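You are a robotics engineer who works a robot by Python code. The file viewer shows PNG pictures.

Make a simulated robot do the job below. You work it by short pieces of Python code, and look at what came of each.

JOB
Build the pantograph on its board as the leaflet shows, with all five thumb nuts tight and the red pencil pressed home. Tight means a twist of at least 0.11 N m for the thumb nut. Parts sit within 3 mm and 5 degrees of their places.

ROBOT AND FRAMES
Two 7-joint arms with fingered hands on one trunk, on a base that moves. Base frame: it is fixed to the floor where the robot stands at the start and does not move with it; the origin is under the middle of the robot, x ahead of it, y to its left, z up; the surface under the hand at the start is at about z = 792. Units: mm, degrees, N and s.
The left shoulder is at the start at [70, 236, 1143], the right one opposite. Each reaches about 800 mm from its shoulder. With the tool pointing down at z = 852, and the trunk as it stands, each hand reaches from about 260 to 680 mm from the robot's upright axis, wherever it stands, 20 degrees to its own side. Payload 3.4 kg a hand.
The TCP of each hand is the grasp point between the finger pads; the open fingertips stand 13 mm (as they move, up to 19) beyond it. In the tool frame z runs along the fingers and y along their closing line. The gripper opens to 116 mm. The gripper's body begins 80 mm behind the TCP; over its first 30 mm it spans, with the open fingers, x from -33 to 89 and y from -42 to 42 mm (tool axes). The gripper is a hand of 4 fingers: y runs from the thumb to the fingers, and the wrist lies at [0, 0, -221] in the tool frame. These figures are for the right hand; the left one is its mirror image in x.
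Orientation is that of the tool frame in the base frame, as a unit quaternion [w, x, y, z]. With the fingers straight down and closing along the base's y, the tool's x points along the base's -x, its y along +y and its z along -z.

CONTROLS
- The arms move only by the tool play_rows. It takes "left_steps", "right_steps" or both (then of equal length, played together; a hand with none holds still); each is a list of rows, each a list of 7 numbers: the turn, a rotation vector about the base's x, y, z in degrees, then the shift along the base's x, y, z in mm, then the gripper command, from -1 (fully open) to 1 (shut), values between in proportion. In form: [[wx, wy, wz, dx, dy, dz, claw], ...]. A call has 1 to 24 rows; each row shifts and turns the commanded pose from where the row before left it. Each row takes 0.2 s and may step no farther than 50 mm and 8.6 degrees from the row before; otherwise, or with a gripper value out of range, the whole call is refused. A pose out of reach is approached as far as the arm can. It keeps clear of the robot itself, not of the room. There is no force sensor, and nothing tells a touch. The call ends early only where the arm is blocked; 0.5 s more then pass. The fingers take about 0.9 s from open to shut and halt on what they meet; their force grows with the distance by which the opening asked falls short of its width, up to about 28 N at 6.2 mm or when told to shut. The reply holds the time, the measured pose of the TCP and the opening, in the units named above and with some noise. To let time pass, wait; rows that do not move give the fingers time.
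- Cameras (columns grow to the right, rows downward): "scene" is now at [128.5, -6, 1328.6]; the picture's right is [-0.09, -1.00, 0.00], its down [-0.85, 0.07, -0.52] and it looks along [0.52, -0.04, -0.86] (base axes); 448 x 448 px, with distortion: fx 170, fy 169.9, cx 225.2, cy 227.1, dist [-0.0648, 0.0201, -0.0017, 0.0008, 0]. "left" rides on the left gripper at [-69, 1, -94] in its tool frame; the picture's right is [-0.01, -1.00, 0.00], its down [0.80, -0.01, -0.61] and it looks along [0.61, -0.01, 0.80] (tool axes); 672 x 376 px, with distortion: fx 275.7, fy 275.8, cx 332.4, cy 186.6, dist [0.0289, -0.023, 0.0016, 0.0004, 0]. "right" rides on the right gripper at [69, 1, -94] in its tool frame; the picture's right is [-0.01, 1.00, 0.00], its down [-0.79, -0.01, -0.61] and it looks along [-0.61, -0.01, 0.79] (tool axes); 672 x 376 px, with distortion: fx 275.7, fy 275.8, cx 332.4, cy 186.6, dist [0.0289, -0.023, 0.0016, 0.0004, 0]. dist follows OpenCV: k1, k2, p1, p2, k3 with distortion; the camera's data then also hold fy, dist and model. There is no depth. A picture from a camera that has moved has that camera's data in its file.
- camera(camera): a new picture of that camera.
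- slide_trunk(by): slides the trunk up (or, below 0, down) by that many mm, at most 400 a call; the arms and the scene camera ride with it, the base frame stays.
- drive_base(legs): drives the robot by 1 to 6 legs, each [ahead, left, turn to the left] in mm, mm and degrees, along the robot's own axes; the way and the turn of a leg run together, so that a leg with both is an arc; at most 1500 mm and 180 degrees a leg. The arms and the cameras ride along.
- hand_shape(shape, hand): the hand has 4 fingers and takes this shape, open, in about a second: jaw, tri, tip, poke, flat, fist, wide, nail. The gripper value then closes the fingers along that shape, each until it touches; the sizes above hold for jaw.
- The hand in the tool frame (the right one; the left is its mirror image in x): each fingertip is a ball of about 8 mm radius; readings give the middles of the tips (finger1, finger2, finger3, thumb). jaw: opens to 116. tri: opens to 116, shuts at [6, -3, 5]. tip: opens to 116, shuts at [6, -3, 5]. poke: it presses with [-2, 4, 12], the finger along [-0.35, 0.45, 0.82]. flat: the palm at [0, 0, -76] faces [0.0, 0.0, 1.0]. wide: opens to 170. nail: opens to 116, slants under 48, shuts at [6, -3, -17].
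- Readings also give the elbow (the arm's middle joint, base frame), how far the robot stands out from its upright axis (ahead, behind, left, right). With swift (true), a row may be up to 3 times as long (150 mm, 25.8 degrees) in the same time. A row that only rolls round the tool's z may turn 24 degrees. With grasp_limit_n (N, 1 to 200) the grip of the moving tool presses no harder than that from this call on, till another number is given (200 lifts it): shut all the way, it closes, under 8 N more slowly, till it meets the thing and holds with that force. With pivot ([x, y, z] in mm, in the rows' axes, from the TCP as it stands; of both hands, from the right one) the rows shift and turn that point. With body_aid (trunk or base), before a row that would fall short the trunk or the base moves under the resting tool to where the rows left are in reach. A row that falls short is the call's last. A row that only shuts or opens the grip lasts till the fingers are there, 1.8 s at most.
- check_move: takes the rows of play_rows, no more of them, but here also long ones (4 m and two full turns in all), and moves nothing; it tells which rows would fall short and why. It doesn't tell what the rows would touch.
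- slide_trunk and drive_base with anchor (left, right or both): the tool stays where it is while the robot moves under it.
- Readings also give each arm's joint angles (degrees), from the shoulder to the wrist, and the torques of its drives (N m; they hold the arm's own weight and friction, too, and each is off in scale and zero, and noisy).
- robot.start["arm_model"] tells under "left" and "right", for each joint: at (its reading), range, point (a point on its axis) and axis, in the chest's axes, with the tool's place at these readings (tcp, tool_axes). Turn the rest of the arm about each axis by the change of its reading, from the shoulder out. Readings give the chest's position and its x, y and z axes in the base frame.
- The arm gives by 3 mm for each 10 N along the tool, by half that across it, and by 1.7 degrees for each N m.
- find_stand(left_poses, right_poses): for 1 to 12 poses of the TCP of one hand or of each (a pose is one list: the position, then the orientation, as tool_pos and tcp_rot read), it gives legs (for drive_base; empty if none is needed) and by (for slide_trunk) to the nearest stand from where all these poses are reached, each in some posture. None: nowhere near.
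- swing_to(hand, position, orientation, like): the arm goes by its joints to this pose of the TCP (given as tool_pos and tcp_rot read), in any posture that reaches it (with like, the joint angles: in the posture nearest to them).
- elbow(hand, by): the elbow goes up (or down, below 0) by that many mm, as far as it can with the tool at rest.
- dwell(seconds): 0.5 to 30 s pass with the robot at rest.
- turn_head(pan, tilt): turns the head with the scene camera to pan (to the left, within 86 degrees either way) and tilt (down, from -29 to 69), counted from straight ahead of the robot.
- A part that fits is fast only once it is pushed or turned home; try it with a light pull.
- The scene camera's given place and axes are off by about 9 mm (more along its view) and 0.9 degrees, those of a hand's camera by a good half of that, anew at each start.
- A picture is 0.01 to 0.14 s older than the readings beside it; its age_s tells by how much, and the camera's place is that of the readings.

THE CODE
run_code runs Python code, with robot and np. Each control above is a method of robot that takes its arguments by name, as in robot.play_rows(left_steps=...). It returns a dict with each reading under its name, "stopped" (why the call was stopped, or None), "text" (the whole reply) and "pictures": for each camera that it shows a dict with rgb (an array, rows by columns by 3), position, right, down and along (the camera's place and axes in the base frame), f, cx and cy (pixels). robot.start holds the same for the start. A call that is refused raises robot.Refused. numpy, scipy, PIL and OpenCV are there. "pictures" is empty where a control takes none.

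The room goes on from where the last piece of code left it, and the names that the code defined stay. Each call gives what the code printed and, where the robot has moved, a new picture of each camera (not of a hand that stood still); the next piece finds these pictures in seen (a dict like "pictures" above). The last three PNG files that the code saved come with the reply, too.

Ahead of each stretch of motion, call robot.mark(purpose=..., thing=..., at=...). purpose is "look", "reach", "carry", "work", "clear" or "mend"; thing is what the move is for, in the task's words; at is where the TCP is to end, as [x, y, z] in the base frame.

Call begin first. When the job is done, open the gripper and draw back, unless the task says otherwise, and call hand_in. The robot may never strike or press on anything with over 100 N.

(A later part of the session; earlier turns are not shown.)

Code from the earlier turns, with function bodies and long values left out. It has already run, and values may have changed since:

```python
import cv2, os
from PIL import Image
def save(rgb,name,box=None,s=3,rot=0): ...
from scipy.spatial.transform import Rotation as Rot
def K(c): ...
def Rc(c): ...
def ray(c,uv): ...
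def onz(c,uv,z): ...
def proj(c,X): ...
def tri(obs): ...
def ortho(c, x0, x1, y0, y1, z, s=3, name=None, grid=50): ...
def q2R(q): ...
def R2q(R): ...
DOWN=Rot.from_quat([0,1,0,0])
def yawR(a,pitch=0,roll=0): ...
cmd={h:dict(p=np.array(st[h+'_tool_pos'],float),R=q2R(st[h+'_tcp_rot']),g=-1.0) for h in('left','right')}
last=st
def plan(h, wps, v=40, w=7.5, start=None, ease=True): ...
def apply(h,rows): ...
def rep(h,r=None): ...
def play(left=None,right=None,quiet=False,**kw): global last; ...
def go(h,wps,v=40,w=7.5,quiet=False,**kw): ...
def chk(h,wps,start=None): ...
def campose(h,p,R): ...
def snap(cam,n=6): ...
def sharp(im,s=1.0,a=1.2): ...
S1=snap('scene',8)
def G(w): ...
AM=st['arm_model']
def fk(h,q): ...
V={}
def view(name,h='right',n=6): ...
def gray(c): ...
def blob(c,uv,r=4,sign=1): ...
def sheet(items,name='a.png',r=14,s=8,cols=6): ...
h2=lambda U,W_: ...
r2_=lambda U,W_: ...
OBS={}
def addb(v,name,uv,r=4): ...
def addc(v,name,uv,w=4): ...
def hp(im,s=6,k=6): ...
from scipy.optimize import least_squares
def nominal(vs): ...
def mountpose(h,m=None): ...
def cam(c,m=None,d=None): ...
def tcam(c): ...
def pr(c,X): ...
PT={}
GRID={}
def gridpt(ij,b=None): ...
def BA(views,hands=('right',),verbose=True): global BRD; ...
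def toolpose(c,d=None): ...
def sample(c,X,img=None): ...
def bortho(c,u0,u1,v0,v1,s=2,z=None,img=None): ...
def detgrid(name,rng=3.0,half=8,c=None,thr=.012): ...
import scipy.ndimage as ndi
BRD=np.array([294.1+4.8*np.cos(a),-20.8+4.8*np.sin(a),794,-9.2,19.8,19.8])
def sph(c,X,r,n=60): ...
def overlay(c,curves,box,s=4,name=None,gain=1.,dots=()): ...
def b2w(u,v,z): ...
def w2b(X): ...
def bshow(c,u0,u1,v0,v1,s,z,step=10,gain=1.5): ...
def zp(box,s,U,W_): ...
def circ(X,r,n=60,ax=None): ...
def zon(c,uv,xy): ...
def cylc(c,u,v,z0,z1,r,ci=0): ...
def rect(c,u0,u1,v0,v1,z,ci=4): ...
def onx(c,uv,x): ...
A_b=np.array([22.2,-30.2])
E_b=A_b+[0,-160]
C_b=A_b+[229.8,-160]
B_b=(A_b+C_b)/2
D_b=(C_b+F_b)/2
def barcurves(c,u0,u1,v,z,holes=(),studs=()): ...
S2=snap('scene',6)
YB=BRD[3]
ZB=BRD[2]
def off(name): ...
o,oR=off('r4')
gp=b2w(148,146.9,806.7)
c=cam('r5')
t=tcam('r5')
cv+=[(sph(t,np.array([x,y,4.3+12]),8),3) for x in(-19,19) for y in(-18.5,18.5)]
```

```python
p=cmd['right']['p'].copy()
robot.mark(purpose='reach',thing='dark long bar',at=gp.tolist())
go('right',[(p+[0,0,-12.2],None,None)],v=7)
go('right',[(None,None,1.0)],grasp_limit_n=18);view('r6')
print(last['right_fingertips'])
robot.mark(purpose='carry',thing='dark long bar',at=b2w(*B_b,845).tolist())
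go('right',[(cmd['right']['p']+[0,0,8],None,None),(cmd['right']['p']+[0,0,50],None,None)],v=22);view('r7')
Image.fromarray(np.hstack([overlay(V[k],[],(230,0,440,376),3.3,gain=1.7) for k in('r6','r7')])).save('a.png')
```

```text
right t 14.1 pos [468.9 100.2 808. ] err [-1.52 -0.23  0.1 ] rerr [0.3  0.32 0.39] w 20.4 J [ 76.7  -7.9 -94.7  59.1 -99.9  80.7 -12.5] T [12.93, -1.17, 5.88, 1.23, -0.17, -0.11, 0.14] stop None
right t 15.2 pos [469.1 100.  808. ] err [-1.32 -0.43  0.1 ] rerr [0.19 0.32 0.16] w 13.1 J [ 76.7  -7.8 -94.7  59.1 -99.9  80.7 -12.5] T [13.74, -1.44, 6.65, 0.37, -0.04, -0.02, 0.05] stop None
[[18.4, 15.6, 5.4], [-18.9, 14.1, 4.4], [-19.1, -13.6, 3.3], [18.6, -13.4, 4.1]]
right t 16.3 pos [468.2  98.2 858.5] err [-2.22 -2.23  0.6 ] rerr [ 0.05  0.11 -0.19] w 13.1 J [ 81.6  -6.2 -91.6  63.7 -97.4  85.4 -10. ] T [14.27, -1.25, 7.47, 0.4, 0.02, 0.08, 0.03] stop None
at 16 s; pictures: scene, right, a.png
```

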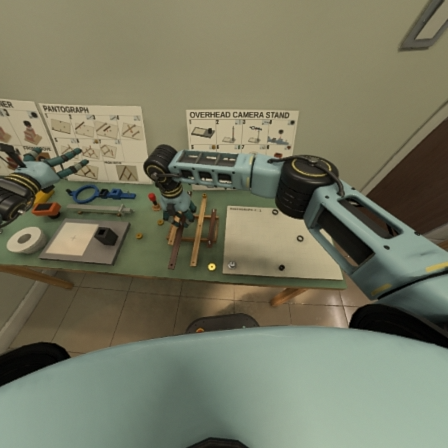

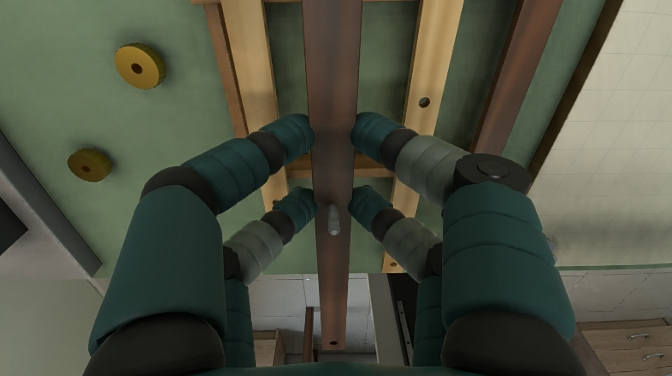

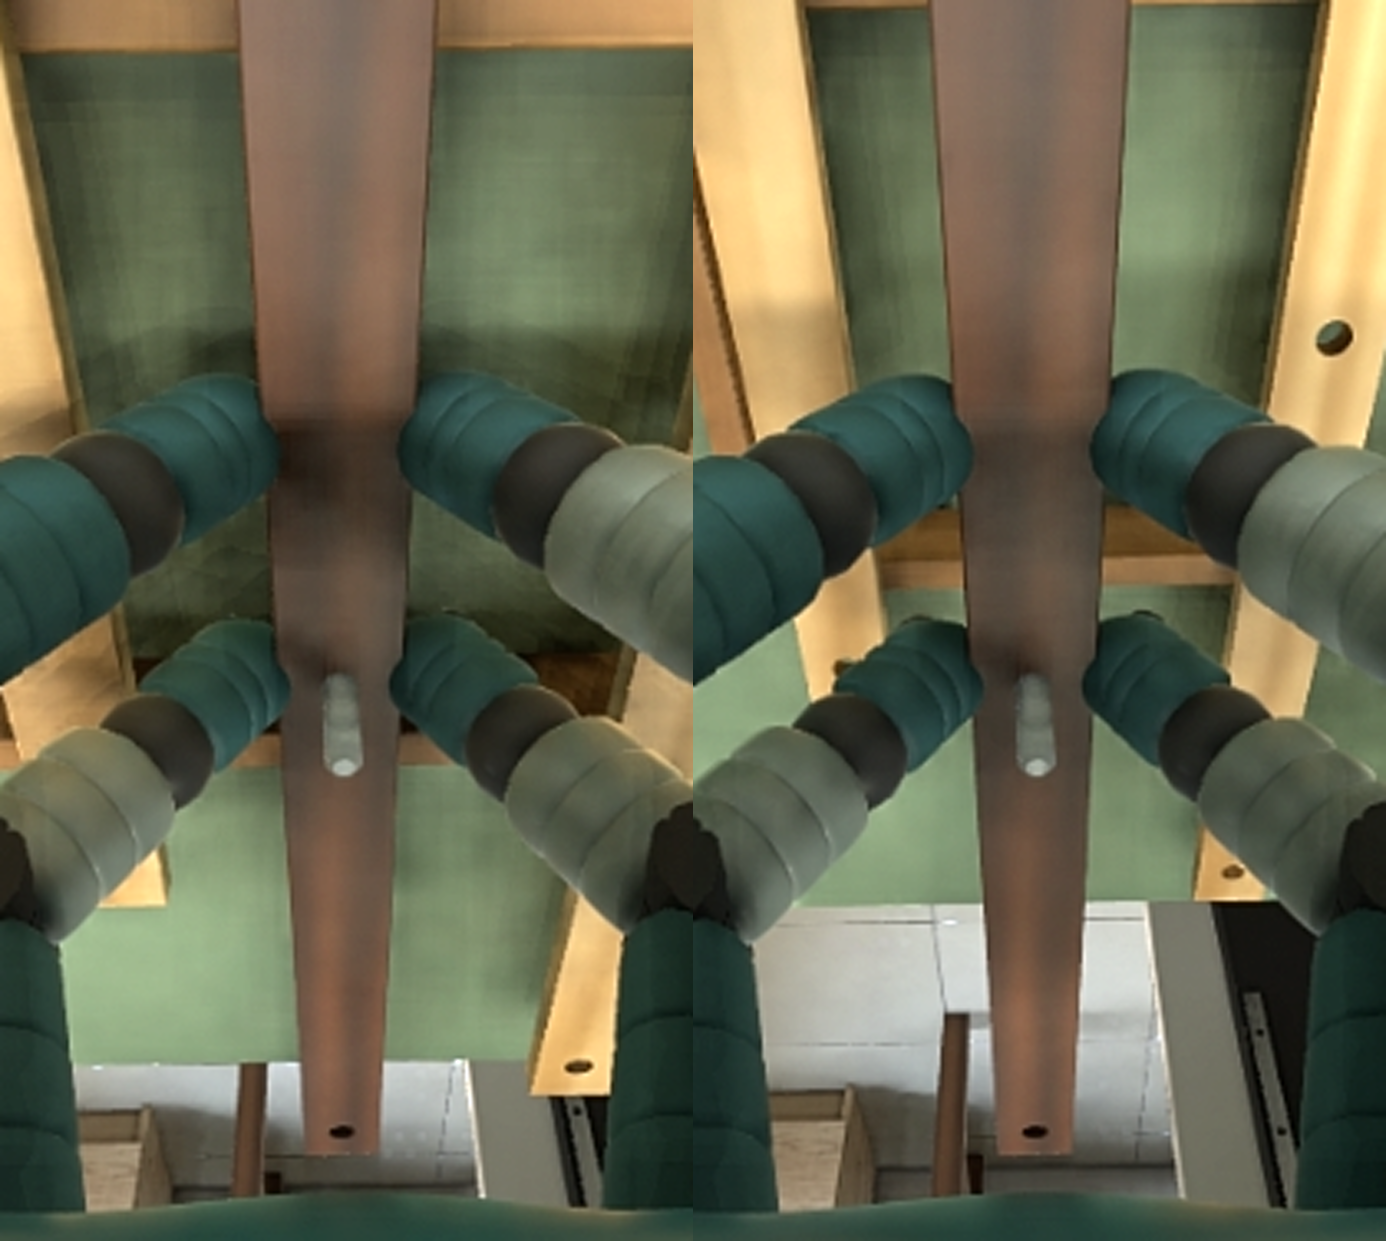

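```python
def edgepts(c,Pf,Nf,ts,rng=4,minc=10):
    # Pf(t): 3D point on the edge; returns measured pixel of the strongest colour step across it
    img=c['rgb'].astype('f4');out=[]
    for t in ts:
        p=pr(c,Pf(t))[0];q=pr(c,Pf(t+.5))[0];tg=(q-p)/np.linalg.norm(q-p);n=np.array([-tg[1],tg[0]])
        if not(6<p[0]<665 and 3<p[1]<360): continue
        s=np.arange(-rng-2,rng+2.01,.25);pts=p+s[:,None,None]*n+np.arange(-2,3)[None,:,None]*tg
        pf=cv2.remap(img,pts[...,0].astype('f4'),pts[...,1].astype('f4'),cv2.INTER_CUBIC).mean(1)
        ch=pf[:,0]/(pf[:,1]+1e-3) if Nf=='chroma' else None
        g=np.linalg.norm(ndi.gaussian_filter1d(pf,2.5,axis=0,order=1),axis=1)*4 if Nf!='rg' else np.abs(ndi.gaussian_filter1d(pf[:,0]-pf[:,1],2.5,order=1))*4*3
        k=np.argmax(np.where(np.abs(s)<=rng,g,0))
        if g[k]<minc or abs(s[k])>=rng: continue
        o=s[k]+.25*.5*(g[k-1]-g[k+1])/(g[k-1]-2*g[k]+g[k+1]);out.append((t,p+o*n,n))
    return out
# bar frame: origin on the top face, x along the bar, z up out of the top; pose (p,R) in any frame
def fitbar(c,p0,R0,ranges,pts,sig=(3,3,3,1,1,3),mode='rg',rng=4,W=9.0,iters=3):
    x=np.zeros(6);pose=lambda x:(p0+x[:3],R0*Rot.from_rotvec(x[3:],degrees=True))
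    ts=np.concatenate([np.arange(a,b,3.) for a,b in ranges])
    for it in range(iters):
        p,R=pose(x);E=[]
        for sd in(-W,W): E+=[(t,sd,q,n) for t,q,n in edgepts(c,lambda t:p+R.apply([t,sd,0]),mode,ts,rng if it==0 else 2,minc=4)]
        Lp=np.array([[t,sd,0] for t,sd,q,n in E]);Q=np.array([e[2] for e in E]);N=np.array([e[3] for e in E])
        def f(x):
            p,R=pose(x);r=[x/np.array(sig),((pr(c,p+R.apply(Lp))-Q)*N).sum(1)/.6]
            for X,uv in pts: r.append((pr(c,p+R.apply(X))[0]-uv)/.25)
            return np.concatenate(r)
        s=least_squares(f,x,loss='soft_l1');x=s.x
    r=f(x);p,R=pose(x);print('n',len(E),'edge rms',(r[6:6+len(E)]*.6).std().round(2),'pts',r[6+len(E):]*.25,'x',x,'sd',np.sqrt(np.diag(np.linalg.inv(s.jac.T@s.jac))))
    return p,R
def drawbar(c,p,R,t0,t1,holes=(),studs=(),hs=15.5):
    ts=np.linspace(t0,t1,12);T=lambda X:pr(c,p+R.apply(X))
    cv=[(T([[t,-9,0] for t in ts]+[[t,9,0] for t in ts[::-1]]+[[t0,-9,0]]),4)]
    for t in holes: cv.append((T(circ([t,0,0],3)),0))
    for t in studs: cv+=[(T(circ([t,0,0],2.5)),2),(T(circ([t,0,hs],1.5)),2)]
    return cv
def totool(name,p,R):
    tp,tR=toolpose(V[name]);return tR.inv().apply(p-tp),tR.inv()*R
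ALLV=['r0','r1','r2','r3','r4','r5','r6','r7']
print([detgrid(k) for k in ALLV[4:]]);BA(ALLV,verbose=False);print([V[k]['d'] for k in ALLV[4:]])
p0,R0_=totool('r6',b2w(128.7,146.9,804.4),Rot.from_euler('z',YB,degrees=True));print(p0,R0_.as_euler('xyz',degrees=True))
t=tcam('r7');hole=blob(t,zp((230,0),3.3,1035-693,1131),4);tip=blob(t,zp((230,0),3.3,1037-693,767),3,-1);print(hole,tip)
HB=fitbar(t,p0,R0_,[(-148,-22),(5,22),(50,80)],[([-140,0,0],hole),([0,0,15.7],tip)],sig=(3,3,1.5,1,.5,3))
print(HB[0],HB[1].as_euler('xyz',degrees=True))
cv=drawbar(t,*HB,-152,85,[-140],[0])
Image.fromarray(np.hstack([overlay(t,cv,(290,0,380,188),6,gain=1.7),overlay(t,cv,(290,188,380,376),6,gain=1.7)])).save('a.png')
```

```text
[19, 13, 9, 29]
mount {'right': array([-2.19,  0.27, -0.05, -0.61,  0.16,  0.16]), 'left': array([ 0.,  0.,  0.,  0., -0., -0.])} sd [0.68 0.65 3.   0.07 0.07 0.26 3.   3.   3.   0.4  0.4  0.4 ]
board [299.14 -20.17 790.8   -9.58  19.99  19.98] [0.42 0.57 3.06 0.26 0.05 0.05]
[array([-0.03, -0.09, -0.19, -0.03,  0.02, -0.01]), array([ 0.1 , -0.51,  0.31, -0.06,  0.02,  0.06]), array([-0.56,  0.17,  0.  , -0.  ,  0.02,  0.04]), array([-0.06,  1.17, -0.31,  0.07, -0.03, -0.03])]
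[-18.56  -0.64   3.33] [179.87   0.1    0.18]
[333.25 342.59] [333.71 232.15]
n 116 edge rms 0.17 pts [-0.13 -0.08 -0.07  0.03] x [-0.8   1.31 -0.14  1.26 -0.25 -0.28] sd [0.38 0.03 0.31 0.4  0.1  0.02]
[-19.36   0.67   3.19] [-178.87    0.36    0.46]
at 16 s; pictures: a.png
```

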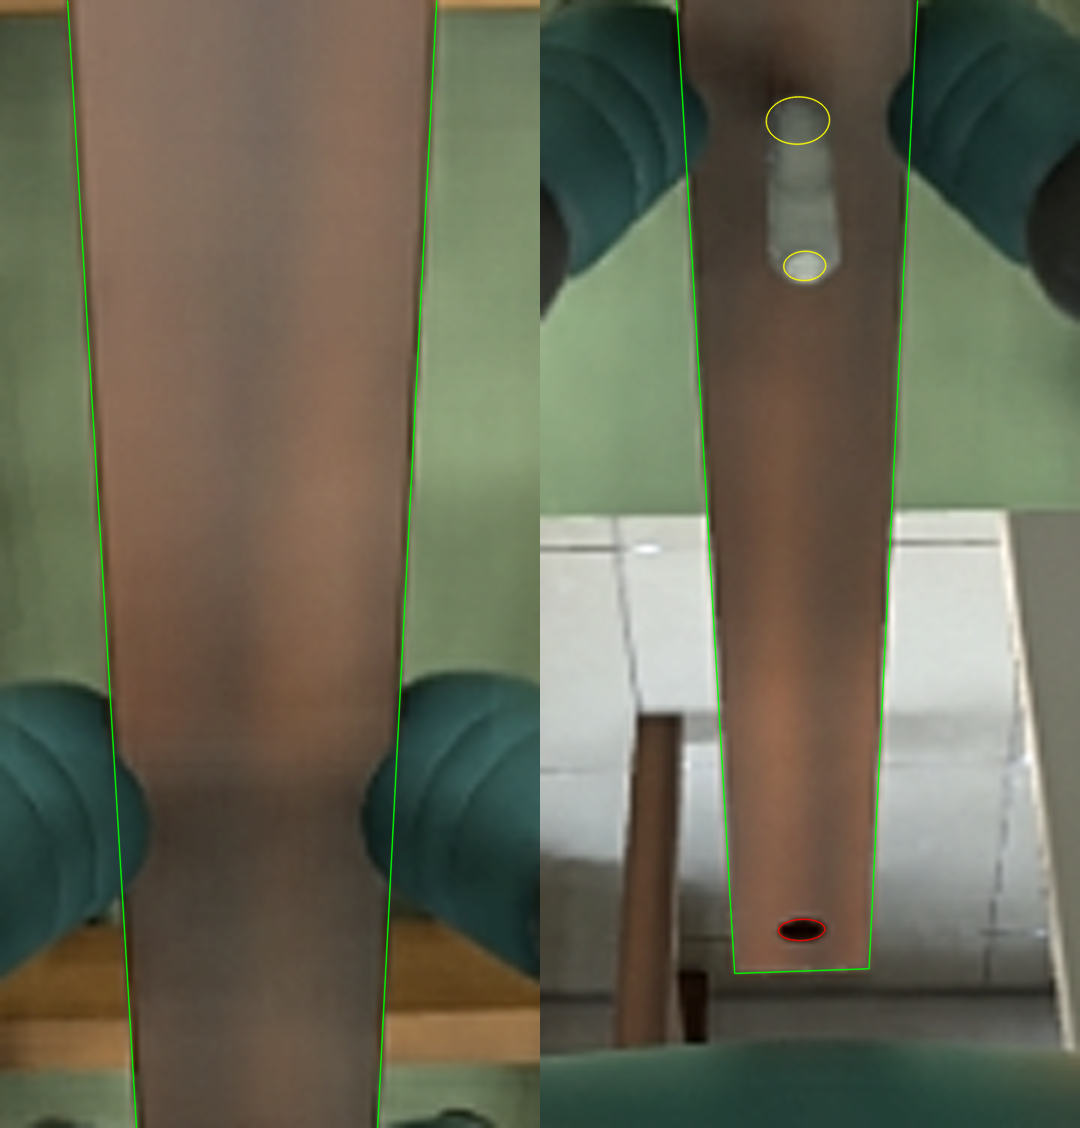

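```python
def toolfor(H,u,v,z,head):
    # tool pose that puts the held frame H at board (u,v,z) with heading 'head' (board frame), level
    Rw=Rot.from_euler('z',BRD[3]+head,degrees=True);R=Rw*H[1].inv();return b2w(u,v,z)-R.apply(H[0]),R
HEAD=np.degrees(np.arctan2(-160,229.8))
pT,RT=toolfor(HB,*B_b,836,HEAD);print(pT,(RT*DOWN.inv()).as_euler('ZYX',degrees=True))
o,oR=off('r7');print(o,oR.as_rotvec(degrees=True))
robot.mark(purpose='carry',thing='dark long bar',at=(pT-[0,0,25]).tolist())
mid=np.array([448,-65,862.]);Rm=yawR(150)
go('right',[(mid,Rm,None)],v=42);view('r8')
go('right',[(pT+[1,0,14],RT,None),(pT+[1,0,0.5],RT,None)],v=35);view('r9')
save(np.clip(V['r8']['rgb']*1.5,0,255).astype('u1'),'a.png',None,2.2);save(np.clip(V['r9']['rgb']*1.5,0,255).astype('u1'),'b.png',None,2.2)
```

```text
[ 430.43 -164.59  839.05] [136.02  -0.37   1.13]
[2.58 0.86 0.48] [-0.19 -0.05  0.17]
right t 17.7 pos [448.2 -64.1 862.7] err [0.2 0.9 0.7] rerr [-0.08  0.14  0.2 ] w 13.1 J [ 81.8  28.9 -91.3  99.8 -98.   86.1  11.1] T [13.54, 0.9, 7.74, 0.61, 0.09, 0.11, 0.06] stop None
right t 19.0 pos [ 431.3 -166.5  840. ] err [-0.13 -1.91  0.45] rerr [-0.05  0.19  0.18] w 13.1 J [  78.6   47.9  -92.1  109.9 -100.1   83.8   16.6] T [11.27, 1.31, 7.46, 1.17, -0.13, 0.09, 0.12] stop None
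at 19 s; pictures: scene, right, a.png, b.png
```

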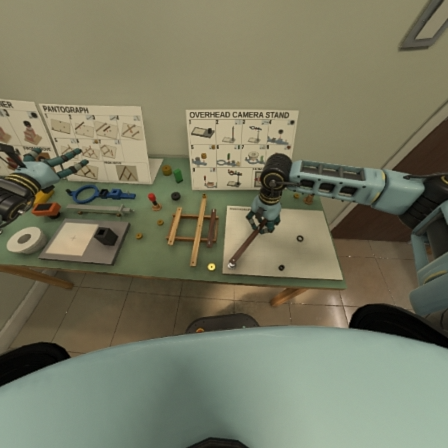

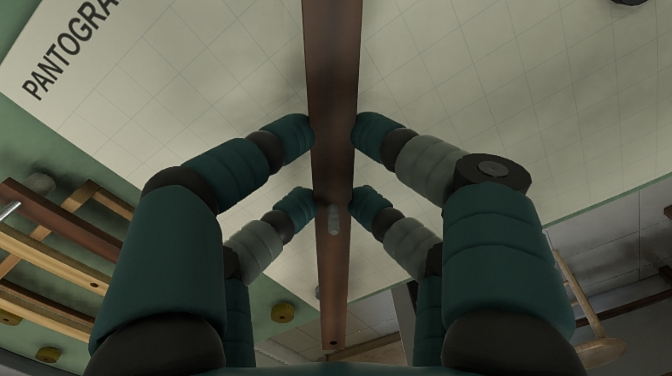

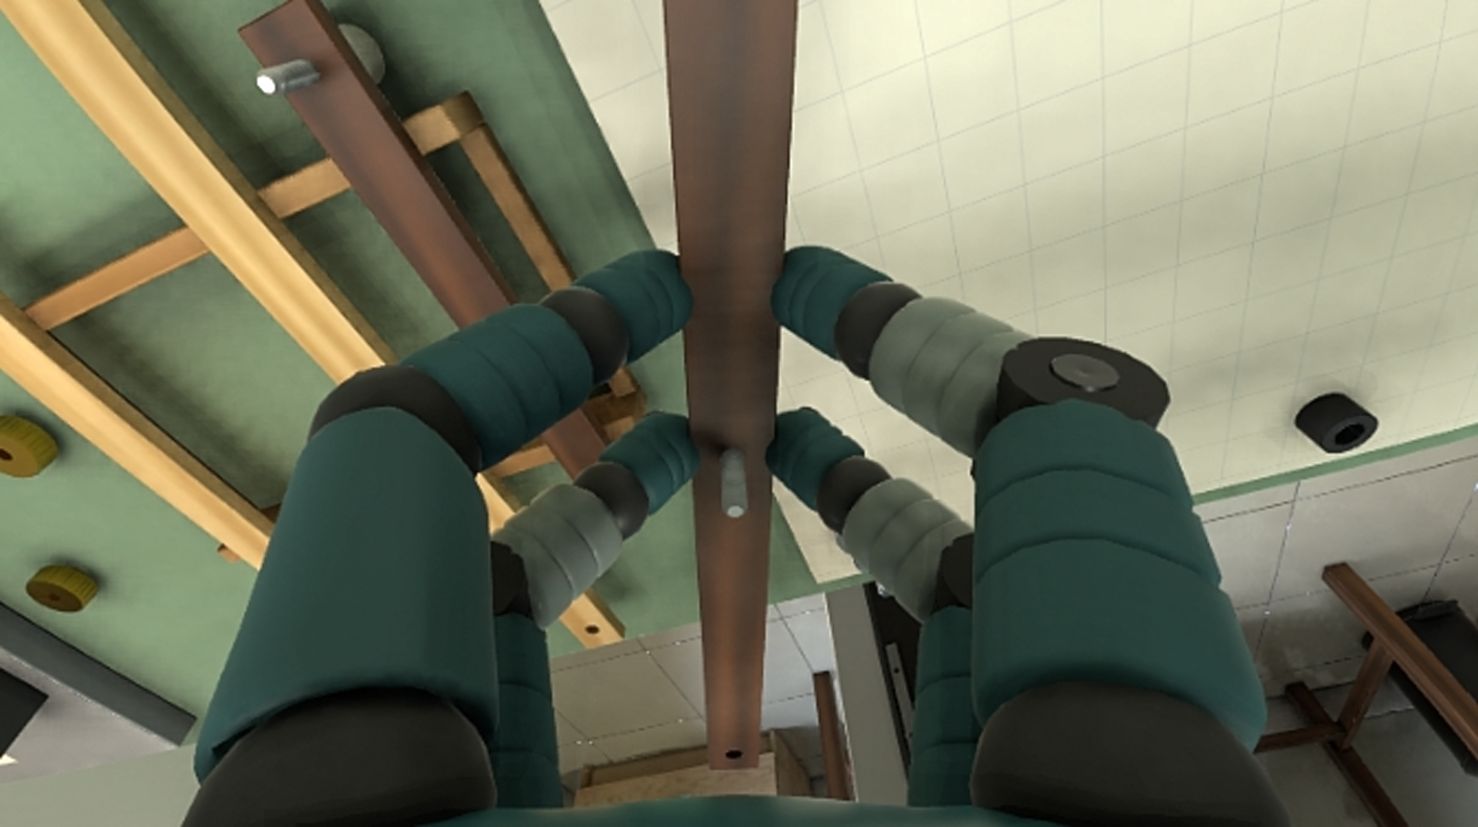

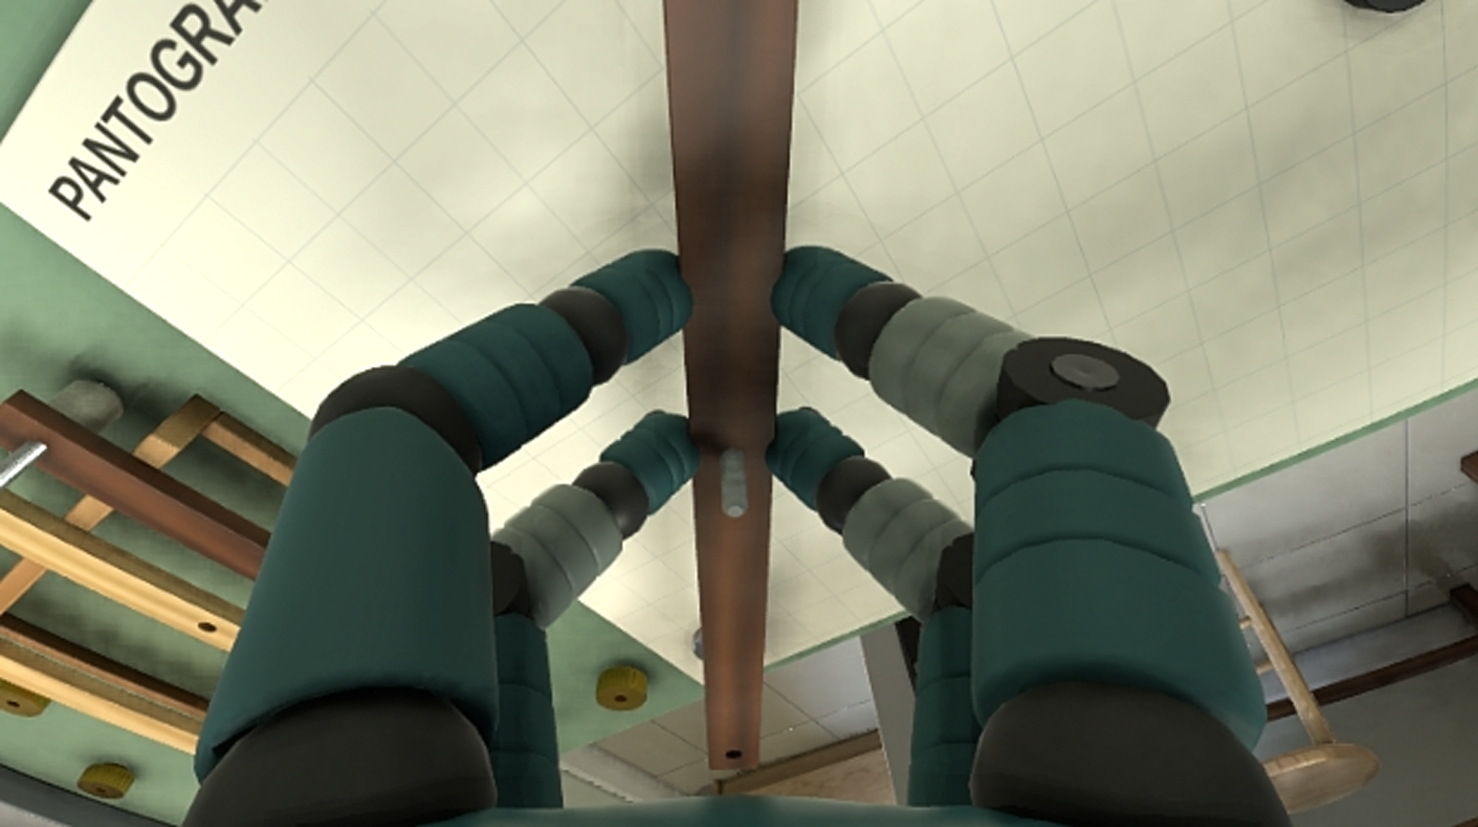

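```python
z22=lambda U,W_:zp((0,0),2.2,U,W_)
addb('r8','LLnear',z22(591,629),4);addb('r9','N3',z22(620,698),3);addb('r9','LLmid',z22(207,627),5);addb('r7','LLmid',zp((230,0),3.3,1334-693,338),8);addb('r7','N2',(137,68),8);addb('r5','LLnear',zp((200,0),3.3,663,1016),5)
OBS[('r1','Atop')]=np.array(zp((420,15),9,270,276));OBS[('r2','Atop')]=np.array(zp((430,60),9,298,296))
ALLV+=['r8','r9']
for it in range(2): print([detgrid(k) for k in ALLV[-2:]]);BA(ALLV,verbose=it==1)
print('A',w2b(PT['Atop']))
def where(name,H,pts):
    tp,tR=toolpose(V[name]);return [w2b(tp+tR.apply(H[0]+H[1].apply(np.array(x,float)))) for x in pts]
print(where('r9',HB,[[-140,0,-4],[140,0,-20]]))
ims=[]
for k,box in(('r1',(425,20,470,65)),('r2',(436,66,481,111)),('r9',(305,272,350,317))):
    c=cam(k);ims.append(overlay(c,cylc(c,*A_b,ZB,ZB+2,14)+cylc(c,*A_b,ZB+16,ZB+16,9,1)+cylc(c,*A_b,ZB+16,ZB+31,2.5,2),box,11,gain=1.6))
i2=[]
for k,box in(('r8',(585,170,630,215)),('r3',(627,180,672,225))):
    c=cam(k);i2.append(overlay(c,cylc(c,*E_b,ZB,ZB+12,7)+cylc(c,*E_b,ZB+12,ZB+12,3.5,1),box,11,gain=2.6))
c=cam('r0');i2.append(overlay(c,cylc(c,*C_b,ZB,ZB+4,12)+cylc(c,*C_b,ZB,ZB+4,8,1),(243,114,273,144),16.5,gain=1.6))
Image.fromarray(np.vstack([np.hstack(ims),np.hstack(i2)])).save('a.png')
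```

```text
[36, 46]
mount {'right': array([-2.38,  0.19, -0.31, -0.63,  0.19,  0.14]), 'left': array([ 0.,  0.,  0.,  0.,  0., -0.])} sd [0.5  0.47 2.99 0.06 0.06 0.15 3.   3.   3.   0.4  0.4  0.4 ]
board [299.1  -20.23 791.08  -9.56  19.99  19.98] [0.36 0.38 3.04 0.14 0.04 0.04]
[36, 44]
mount {'right': array([-2.38,  0.19, -0.31, -0.63,  0.19,  0.14]), 'left': array([ 0., -0.,  0., -0.,  0.,  0.])} sd [0.5  0.46 2.99 0.06 0.06 0.15 3.   3.   3.   0.4  0.4  0.4 ]
board [299.11 -20.23 791.07  -9.56  19.99  19.98] [0.36 0.38 3.04 0.14 0.04 0.04]
r0 [ 0.1  -0.01  0.33 -0.   -0.03 -0.01]
r1 [-0.31 -0.01 -0.03 -0.02  0.02  0.04]
r2 [ 0.38  0.04 -0.05  0.   -0.03 -0.03]
r3 [ 0.39 -0.64  0.09 -0.01 -0.02 -0.06]
r4 [-0.02 -0.14 -0.21 -0.03  0.03 -0.  ]
r5 [ 0.21 -0.38  0.4  -0.07  0.02  0.08]
r6 [-0.54  0.15  0.01 -0.01  0.03  0.05]
r7 [-0.08  1.23 -0.34  0.06 -0.02 -0.01]
r8 [-0.42 -0.42  0.26  0.01 -0.04 -0.06]
r9 [ 0.25  0.46 -0.48 -0.05  0.02 -0.01]
{'Atop': [316.0, -53.6, 807.2], 'FL': [566.4, -66.8, 794.6], 'LLmid': [471.6, 46.9, 805.2], 'LLnear': [333.9, 70.6, 805.2], 'LSfar': [555.3, 124.1, 804.9], 'N1': [460.9, 272.6, 790.8], 'N2': [514.0, 199.0, 791.2], 'N3': [317.8, 13.1, 791.0], 'NL': [293.0, -19.0, 789.7], 'blk': [636.4, 142.0, 804.2]}
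{'r0': {'FL': [0.0, 0.1], 'LLmid': [0.0, -0.1], 'N1': [-0.0, 0.0], 'N2': [-0.1, 0.0]}, 'r0g': (113, np.float64(0.19)), 'r1': {'Atop': [0.0, 0.0], 'FL': [0.0, -0.1], 'LLmid': [0.0, 0.0], 'LSfar': [0.0, 0.0], 'N2': [0.1, -0.0], 'N3': [-0.0, 0.1], 'NL': [-0.0, -0.0], 'blk': [0.1, 0.0]}, 'r1g': (55, np.float64(0.19)), 'r2': {'Atop': [-0.0, -0.0], 'LSfar': [-0.0, -0.0], 'NL': [0.0, 0.0], 'blk': [-0.0, -0.0]}, 'r2g': (15, np.float64(0.22)), 'r3': {'LLmid': [0.1, -0.1], 'N1': [-0.0, 0.0], 'N3': [-0.0, 0.0]}, 'r3g': (38, np.float64(0.24)), 'r4': {'LLnear': [0.1, -0.1], 'N1': [0.0, -0.0], 'N2': [-0.0, 0.0]}, 'r4g': (19, np.float64(0.28)), 'r5': {'LLnear': [-0.1, 0.0]}, 'r5g': (13, np.float64(0.32)), 'r6g': (9, np.float64(0.25)), 'r7': {'LLmid': [-0.1, -0.0], 'N2': [0.0, 0.0]}, 'r7g': (29, np.float64(0.21)), 'r8': {'LLnear': [-0.0, 0.1]}, 'r8g': (36, np.float64(0.25)), 'r9': {'LLmid': [0.1, 0.1], 'N3': [0.1, -0.0]}, 'r9g': (44, np.float64(0.32))}
A [ 22.18 -30.15 807.24]
[array([ 22.81, -31.94, 832.76]), array([ 252.68, -191.77,  816.27])]
at 19 s; pictures: a.png
```

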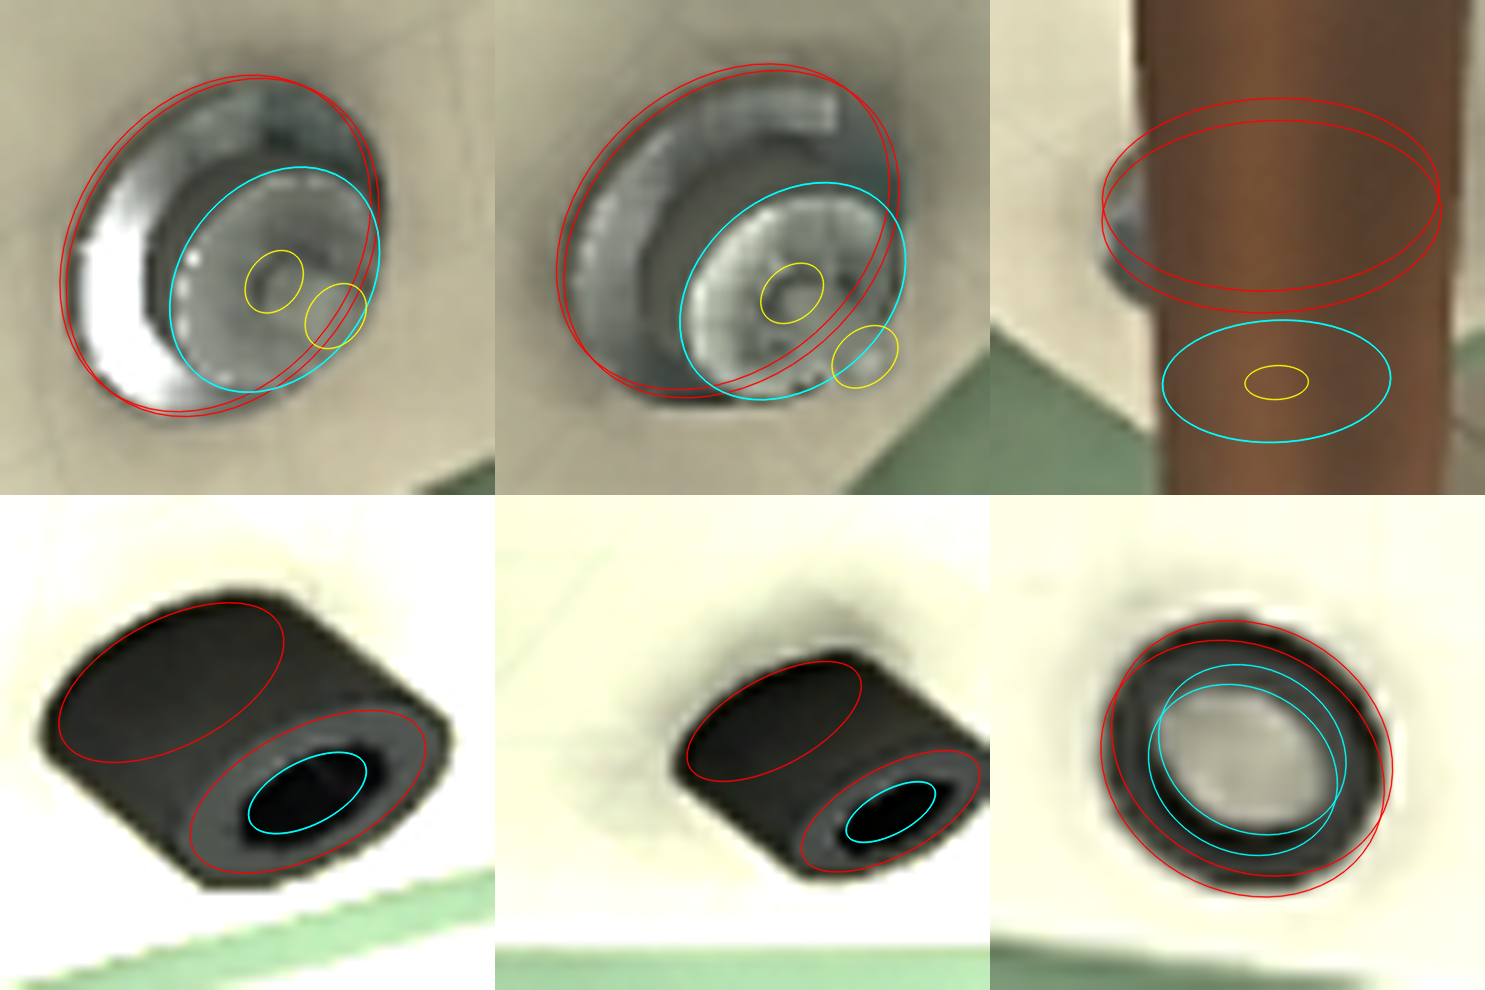

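```python
ZB=BRD[2];YB=BRD[3]
def loc(name,extra=(),pri=(.8,.8,.8,.15,.15,.15)):
    c=V[name]
    for it in range(2):
        n=detgrid(name,rng=3.5 if it==0 else 2)
        if name not in GRID and not extra: print('no grid');return
        def f(d):
            cc=cam(name,d=d);r=[d/np.array(pri)]
            if name in GRID: r.append((pr(cc,gridpt(GRID[name][0]))-GRID[name][1]).ravel()/.4)
            for X,uv in extra: r.append((pr(cc,X)[0]-uv)/.3)
            return np.concatenate(r)
        s=least_squares(f,c.get('d',np.zeros(6)),loss='soft_l1',f_scale=2);c['d']=s.x
    print(name,'grid',n,'d',s.x,'rms',(s.fun[6:]*.4).std().round(2),'sd',np.sqrt(np.diag(np.linalg.inv(s.jac.T@s.jac))))
def refitDL(name):
    t=tcam(name);hole=blob(t,pr(t,HB[0]+HB[1].apply([-140,0,0]))[0],4);tip=blob(t,pr(t,HB[0]+HB[1].apply([0,0,15.7]))[0],3,-1);print(hole,tip)
    return fitbar(t,*HB,[(-148,-22),(5,22),(50,80)],[([-140,0,0],hole),([0,0,15.7],tip)],sig=(2,2,1.,1,.4,2))
HB=refitDL('r9');print(where('r9',HB,[[-140,0,-4],[140,0,-20]]))
def step(name,H,u,v,z,head,h='right'):
    pT,RT=toolfor(H,u,v,z,head);o,oR=off(name);return (pT+o,oR*RT,None)
robot.mark(purpose='carry',thing='dark long bar',at=toolfor(HB,*B_b,ZB+20,HEAD)[0].tolist())
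go('right',[step('r9',HB,*B_b,ZB+38,HEAD)],v=5);view('r10');loc('r10')
print(where('r10',HB,[[-140,0,-4],[140,0,-20]]))
```

```text
[333.08 342.46] [333.83 231.88]
n 115 edge rms 0.2 pts [ 0.06 -0.17 -0.01  0.05] x [-0.36  0.01  0.12  0.21  0.01  0.02] sd [0.38 0.03 0.31 0.36 0.11 0.02]
[array([ 22.48, -31.78, 832.66]), array([ 252.45, -191.46,  816.13])]
right t 19.8 pos [ 430.  -166.5  833.6] err [-1.28 -3.38  1.33] rerr [-0.1   0.17  0.36] w 13.0 J [  78.    47.4  -92.5  109.4 -100.8   83.2   16.8] T [11.09, 1.7, 7.71, 0.61, -0.14, 0.0, 0.07] stop None
r10 grid 45 d [ 0.41  1.46 -0.11  0.01 -0.   -0.11] rms 0.33 sd [0.06 0.07 0.06 0.05 0.05 0.02]
[array([ 21.82, -30.3 , 826.44]), array([ 251.96, -189.78,  810.35])]
at 20 s; pictures: scene, right
```

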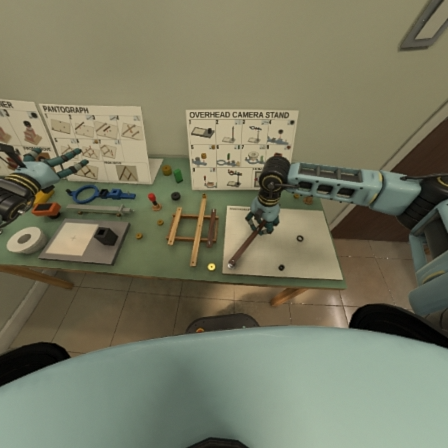

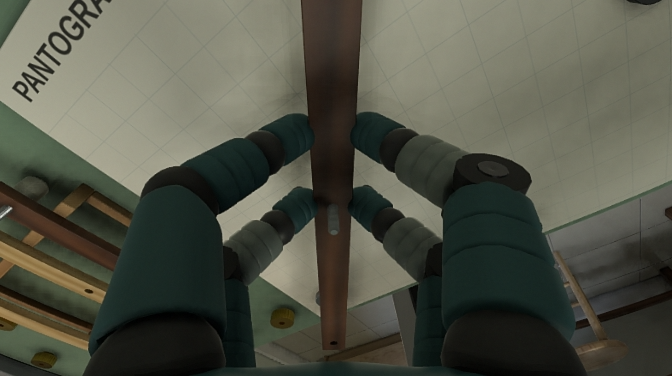

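```python
go('right',[(cmd['right']['p']+[0.2,0,-11],None,None)],v=4);view('r11');loc('r11')
H2=refitDL('r11');print(where('r11',H2,[[-140,0,-4],[140,0,-20]]))
t=tcam('r11');overlay(t,drawbar(t,*HB,-152,85,[-140],[0]),(280,190,390,376),6,'a.png',1.8);
```

```text
right t 20.8 pos [ 428.9 -164.5  822.4] err [-2.58 -1.38  1.13] rerr [0.05 0.24 0.25] w 13.0 J [  76.8   46.9  -93.1  108.6 -101.9   82.    16.7] T [11.49, 1.85, 7.89, 0.17, -0.59, 0.01, -0.01] stop None
r11 grid 43 d [ 1.27  0.65 -0.21 -0.02 -0.   -0.07] rms 0.35 sd [0.05 0.06 0.06 0.05 0.04 0.02]
[336.45 345.53] [333.86 232.02]
n 114 edge rms 0.24 pts [-3.02 -0.34 -0.01  0.08] x [-0.18 -0.08 -0.13  0.32  0.78  0.09] sd [0.39 0.03 0.33 0.37 0.15 0.03]
[array([ 20.78, -29.6 , 817.17]), array([ 250.89, -188.62,  796.65])]
at 21 s; pictures: scene, right, a.png
```

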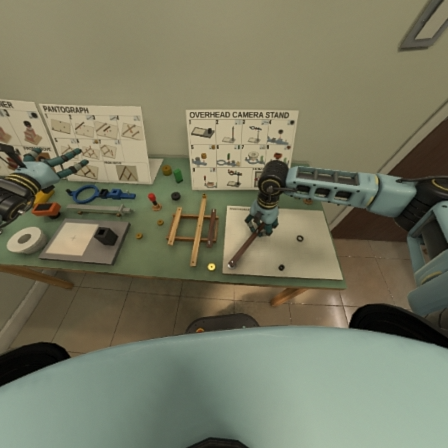

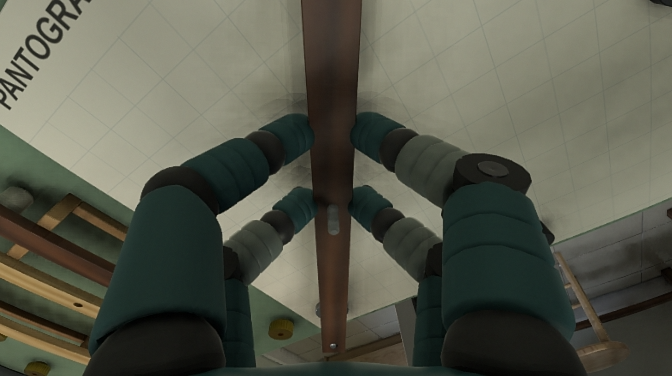

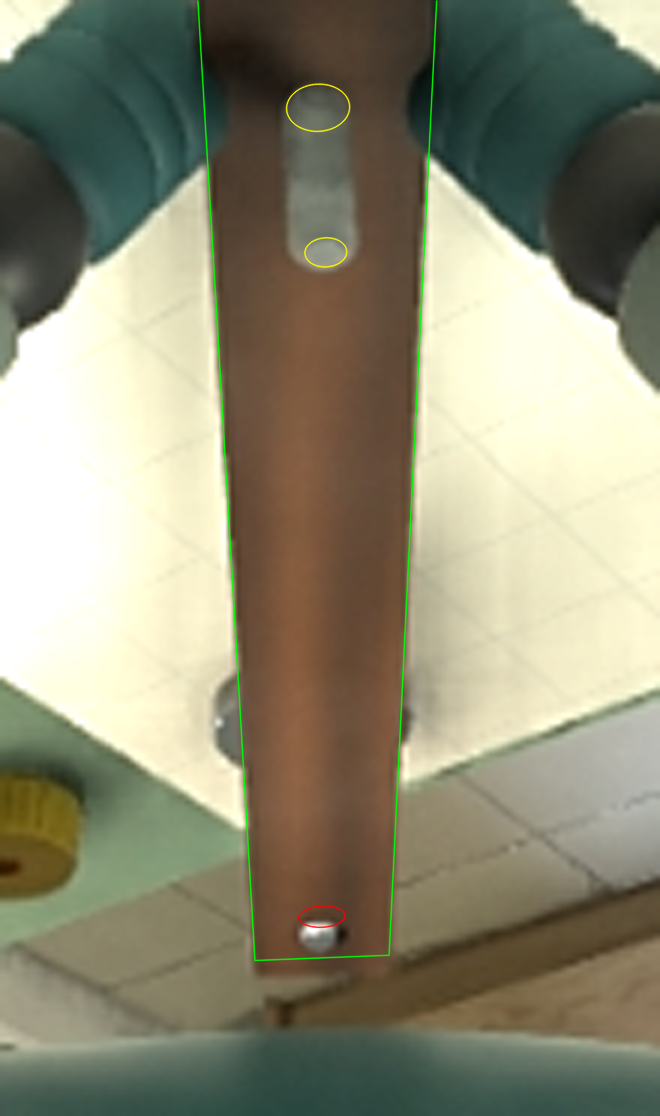

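```python
def bd(du,dv,dz=0): return b2w(du,dv,dz)-b2w(0,0,0)
p=cmd['right']['p'].copy()
go('right',[(p+bd(1.3,-1.3,-1),None,None),(p+bd(1.4,-1.4,-8.3),None,None)],v=3);view('r12');loc('r12')
def refitDL2(name):
    t=tcam(name);tip=blob(t,pr(t,HB[0]+HB[1].apply([0,0,15.7]))[0],3,-1)
    return fitbar(t,*HB,[(-148,-22),(5,22),(50,80)],[([0,0,15.7],tip)],sig=(1,2,1.,1,1.5,2))
H2=refitDL2('r12');print(where('r12',H2,[[-140,0,-4],[140,0,-20]]));print(where('r12',HB,[[-140,0,-4],[140,0,-20]]))
t=tcam('r12');c=cam('r12');overlay(t,drawbar(t,*HB,-152,85,[-140],[0])+cylc(c,*A_b,ZB+20,ZB+32,2.5,1),(280,190,390,376),6,'a.png',1.8);
```

```text
right t 21.9 pos [ 429.5 -164.   817. ] err [-3.13  0.73  4.03] rerr [-0.25  0.11  0.25] w 13.1 J [  76.2   46.6  -93.4  107.9 -102.6   81.3   16.5] T [9.96, 3.52, 5.24, -2.21, -2.22, -0.21, -0.09] stop None
r12 grid 36 d [ 1.11  0.27 -0.07  0.03 -0.07 -0.09] rms 0.38 sd [0.06 0.06 0.06 0.05 0.05 0.02]
n 115 edge rms 0.18 pts [ 0.02 -0.02] x [-0.74 -0.09 -0.03 -0.21 -1.31 -0.23] sd [0.37 0.03 0.31 0.37 0.26 0.03]
[array([ 21.47, -28.6 , 806.53]), array([ 250.95, -189.59,  797.65])]
[array([ 21.61, -29.47, 809.7 ]), array([ 251.54, -189.32,  794.39])]
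at 22 s; pictures: scene, right, a.png
```

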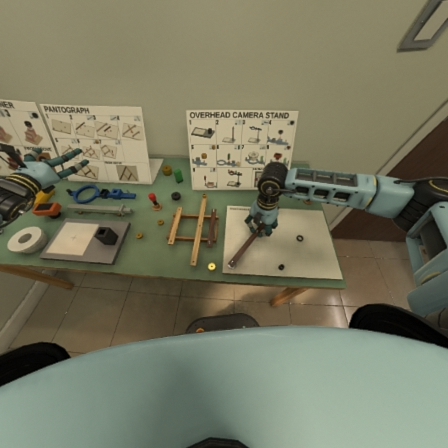

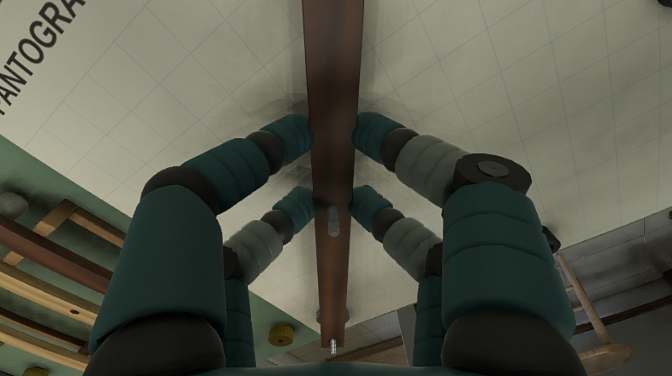

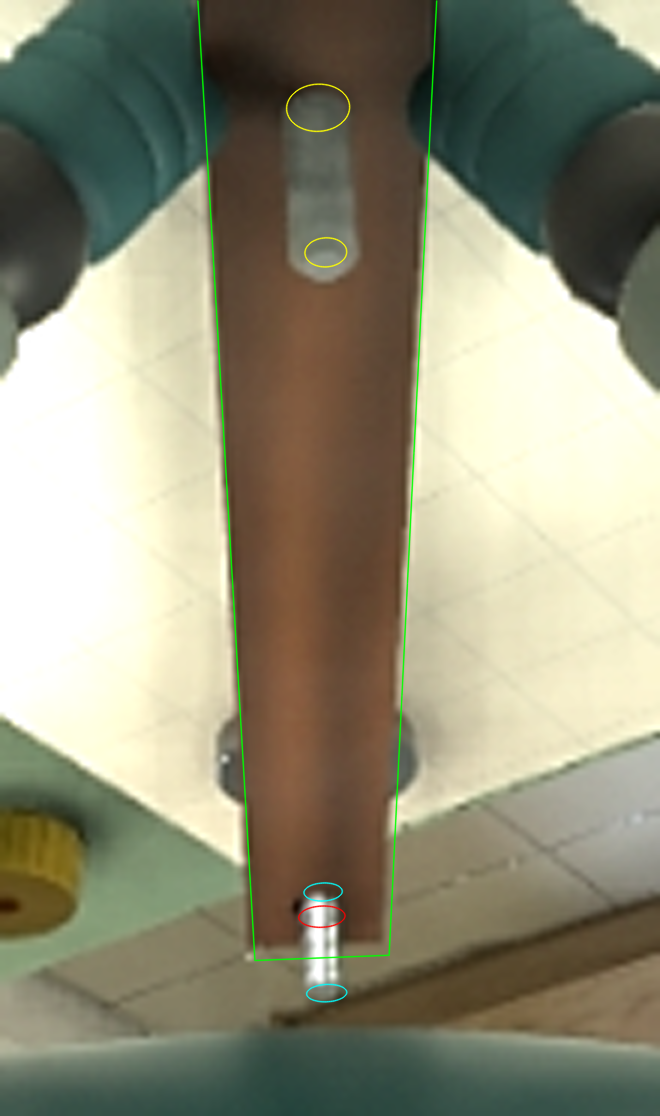

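```python
def jac(h,q):
    m=AM[h];R=Rot.identity();t=np.zeros(3);ax=[];pt=[]
    for i in range(7):
        a=np.array(m['axis'][i]);a=a/np.linalg.norm(a);p=np.array(m['point'][i]);ax.append(R.apply(a));pt.append(R.apply(p)+t)
        Ri=Rot.from_rotvec(a*(q[i]-m['at'][i]),degrees=True);t=t+R.apply(p-Ri.apply(p));R=R*Ri
    e=R.apply(m['tcp'])+t
    return np.array([[*np.cross(a,(e-p)/1000),*a] for a,p in zip(ax,pt)])
def wrench(h,q,dT):
    J=jac(h,q);w=1/np.array([.5,.5,.4,.4,.1,.08,.05])
    A=np.vstack([-J*w[:,None],np.diag([1/30]*3+[1/2]*3)]);b=np.r_[np.array(dT)*w,np.zeros(6)]
    return np.linalg.lstsq(A,b,rcond=None)[0]
print(wrench('right',last['right_joint angles'],np.array(last['right_joint torques'])-[11.2,1.6,7.6,.7,-.14,.03,.08]))
print(wrench('right',last['right_joint angles'],np.array([11.49,1.85,7.89,.17,-.59,.01,-.01])-[11.2,1.6,7.6,.7,-.14,.03,.08]))
for k in('r9','r10','r11','r12'): print(k,w2b(toolpose(V[k])[0]),w2b(V[k]['cp']),(toolpose(V[k])[1]*V[k]['cR'].inv()).as_rotvec(degrees=True))
c=cam('r0');ims=[]
for P_,box in((C_b,(243,114,273,144)),(D_b,(171,13,201,43))): ims.append(overlay(c,cylc(c,*P_,ZB,ZB+5,11.5)+cylc(c,*P_,ZB,ZB+5,7.5,1),box,20,gain=1.5))
Image.fromarray(np.hstack(ims)).save('a.png')
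c=cam('r9');overlay(c,cylc(c,*D_b,ZB,ZB+5,11.5),(600,0,660,20),20,'b.png',1.5);
c=cam('r1');overlay(c,cylc(c,*C_b,ZB,ZB+5,11.5)+cylc(c,*C_b,ZB,ZB+5,7.5,1),(135,0,180,15),25,'c.png',1.5);
```

```text
[-6.24  3.43 11.37  0.01  0.53 -0.18]
[-1.86  0.42  0.44  0.09 -0.01 -0.09]
r9 [ 154.2  -122.17  839.53] [ 154.45 -120.39  839.55] [-0.05  0.19  0.08]
r10 [ 153.63 -120.55  833.56] [ 154.06 -118.96  832.27] [-0.03  0.2   0.2 ]
r11 [ 152.79 -119.96  821.9 ] [ 154.26 -118.93  821.27] [0.04 0.3  0.17]
r12 [ 153.25 -119.92  817.27] [ 155.66 -120.33  812.97] [-0.11  0.04  0.11]
at 22 s; pictures: a.png, b.png, c.png
```

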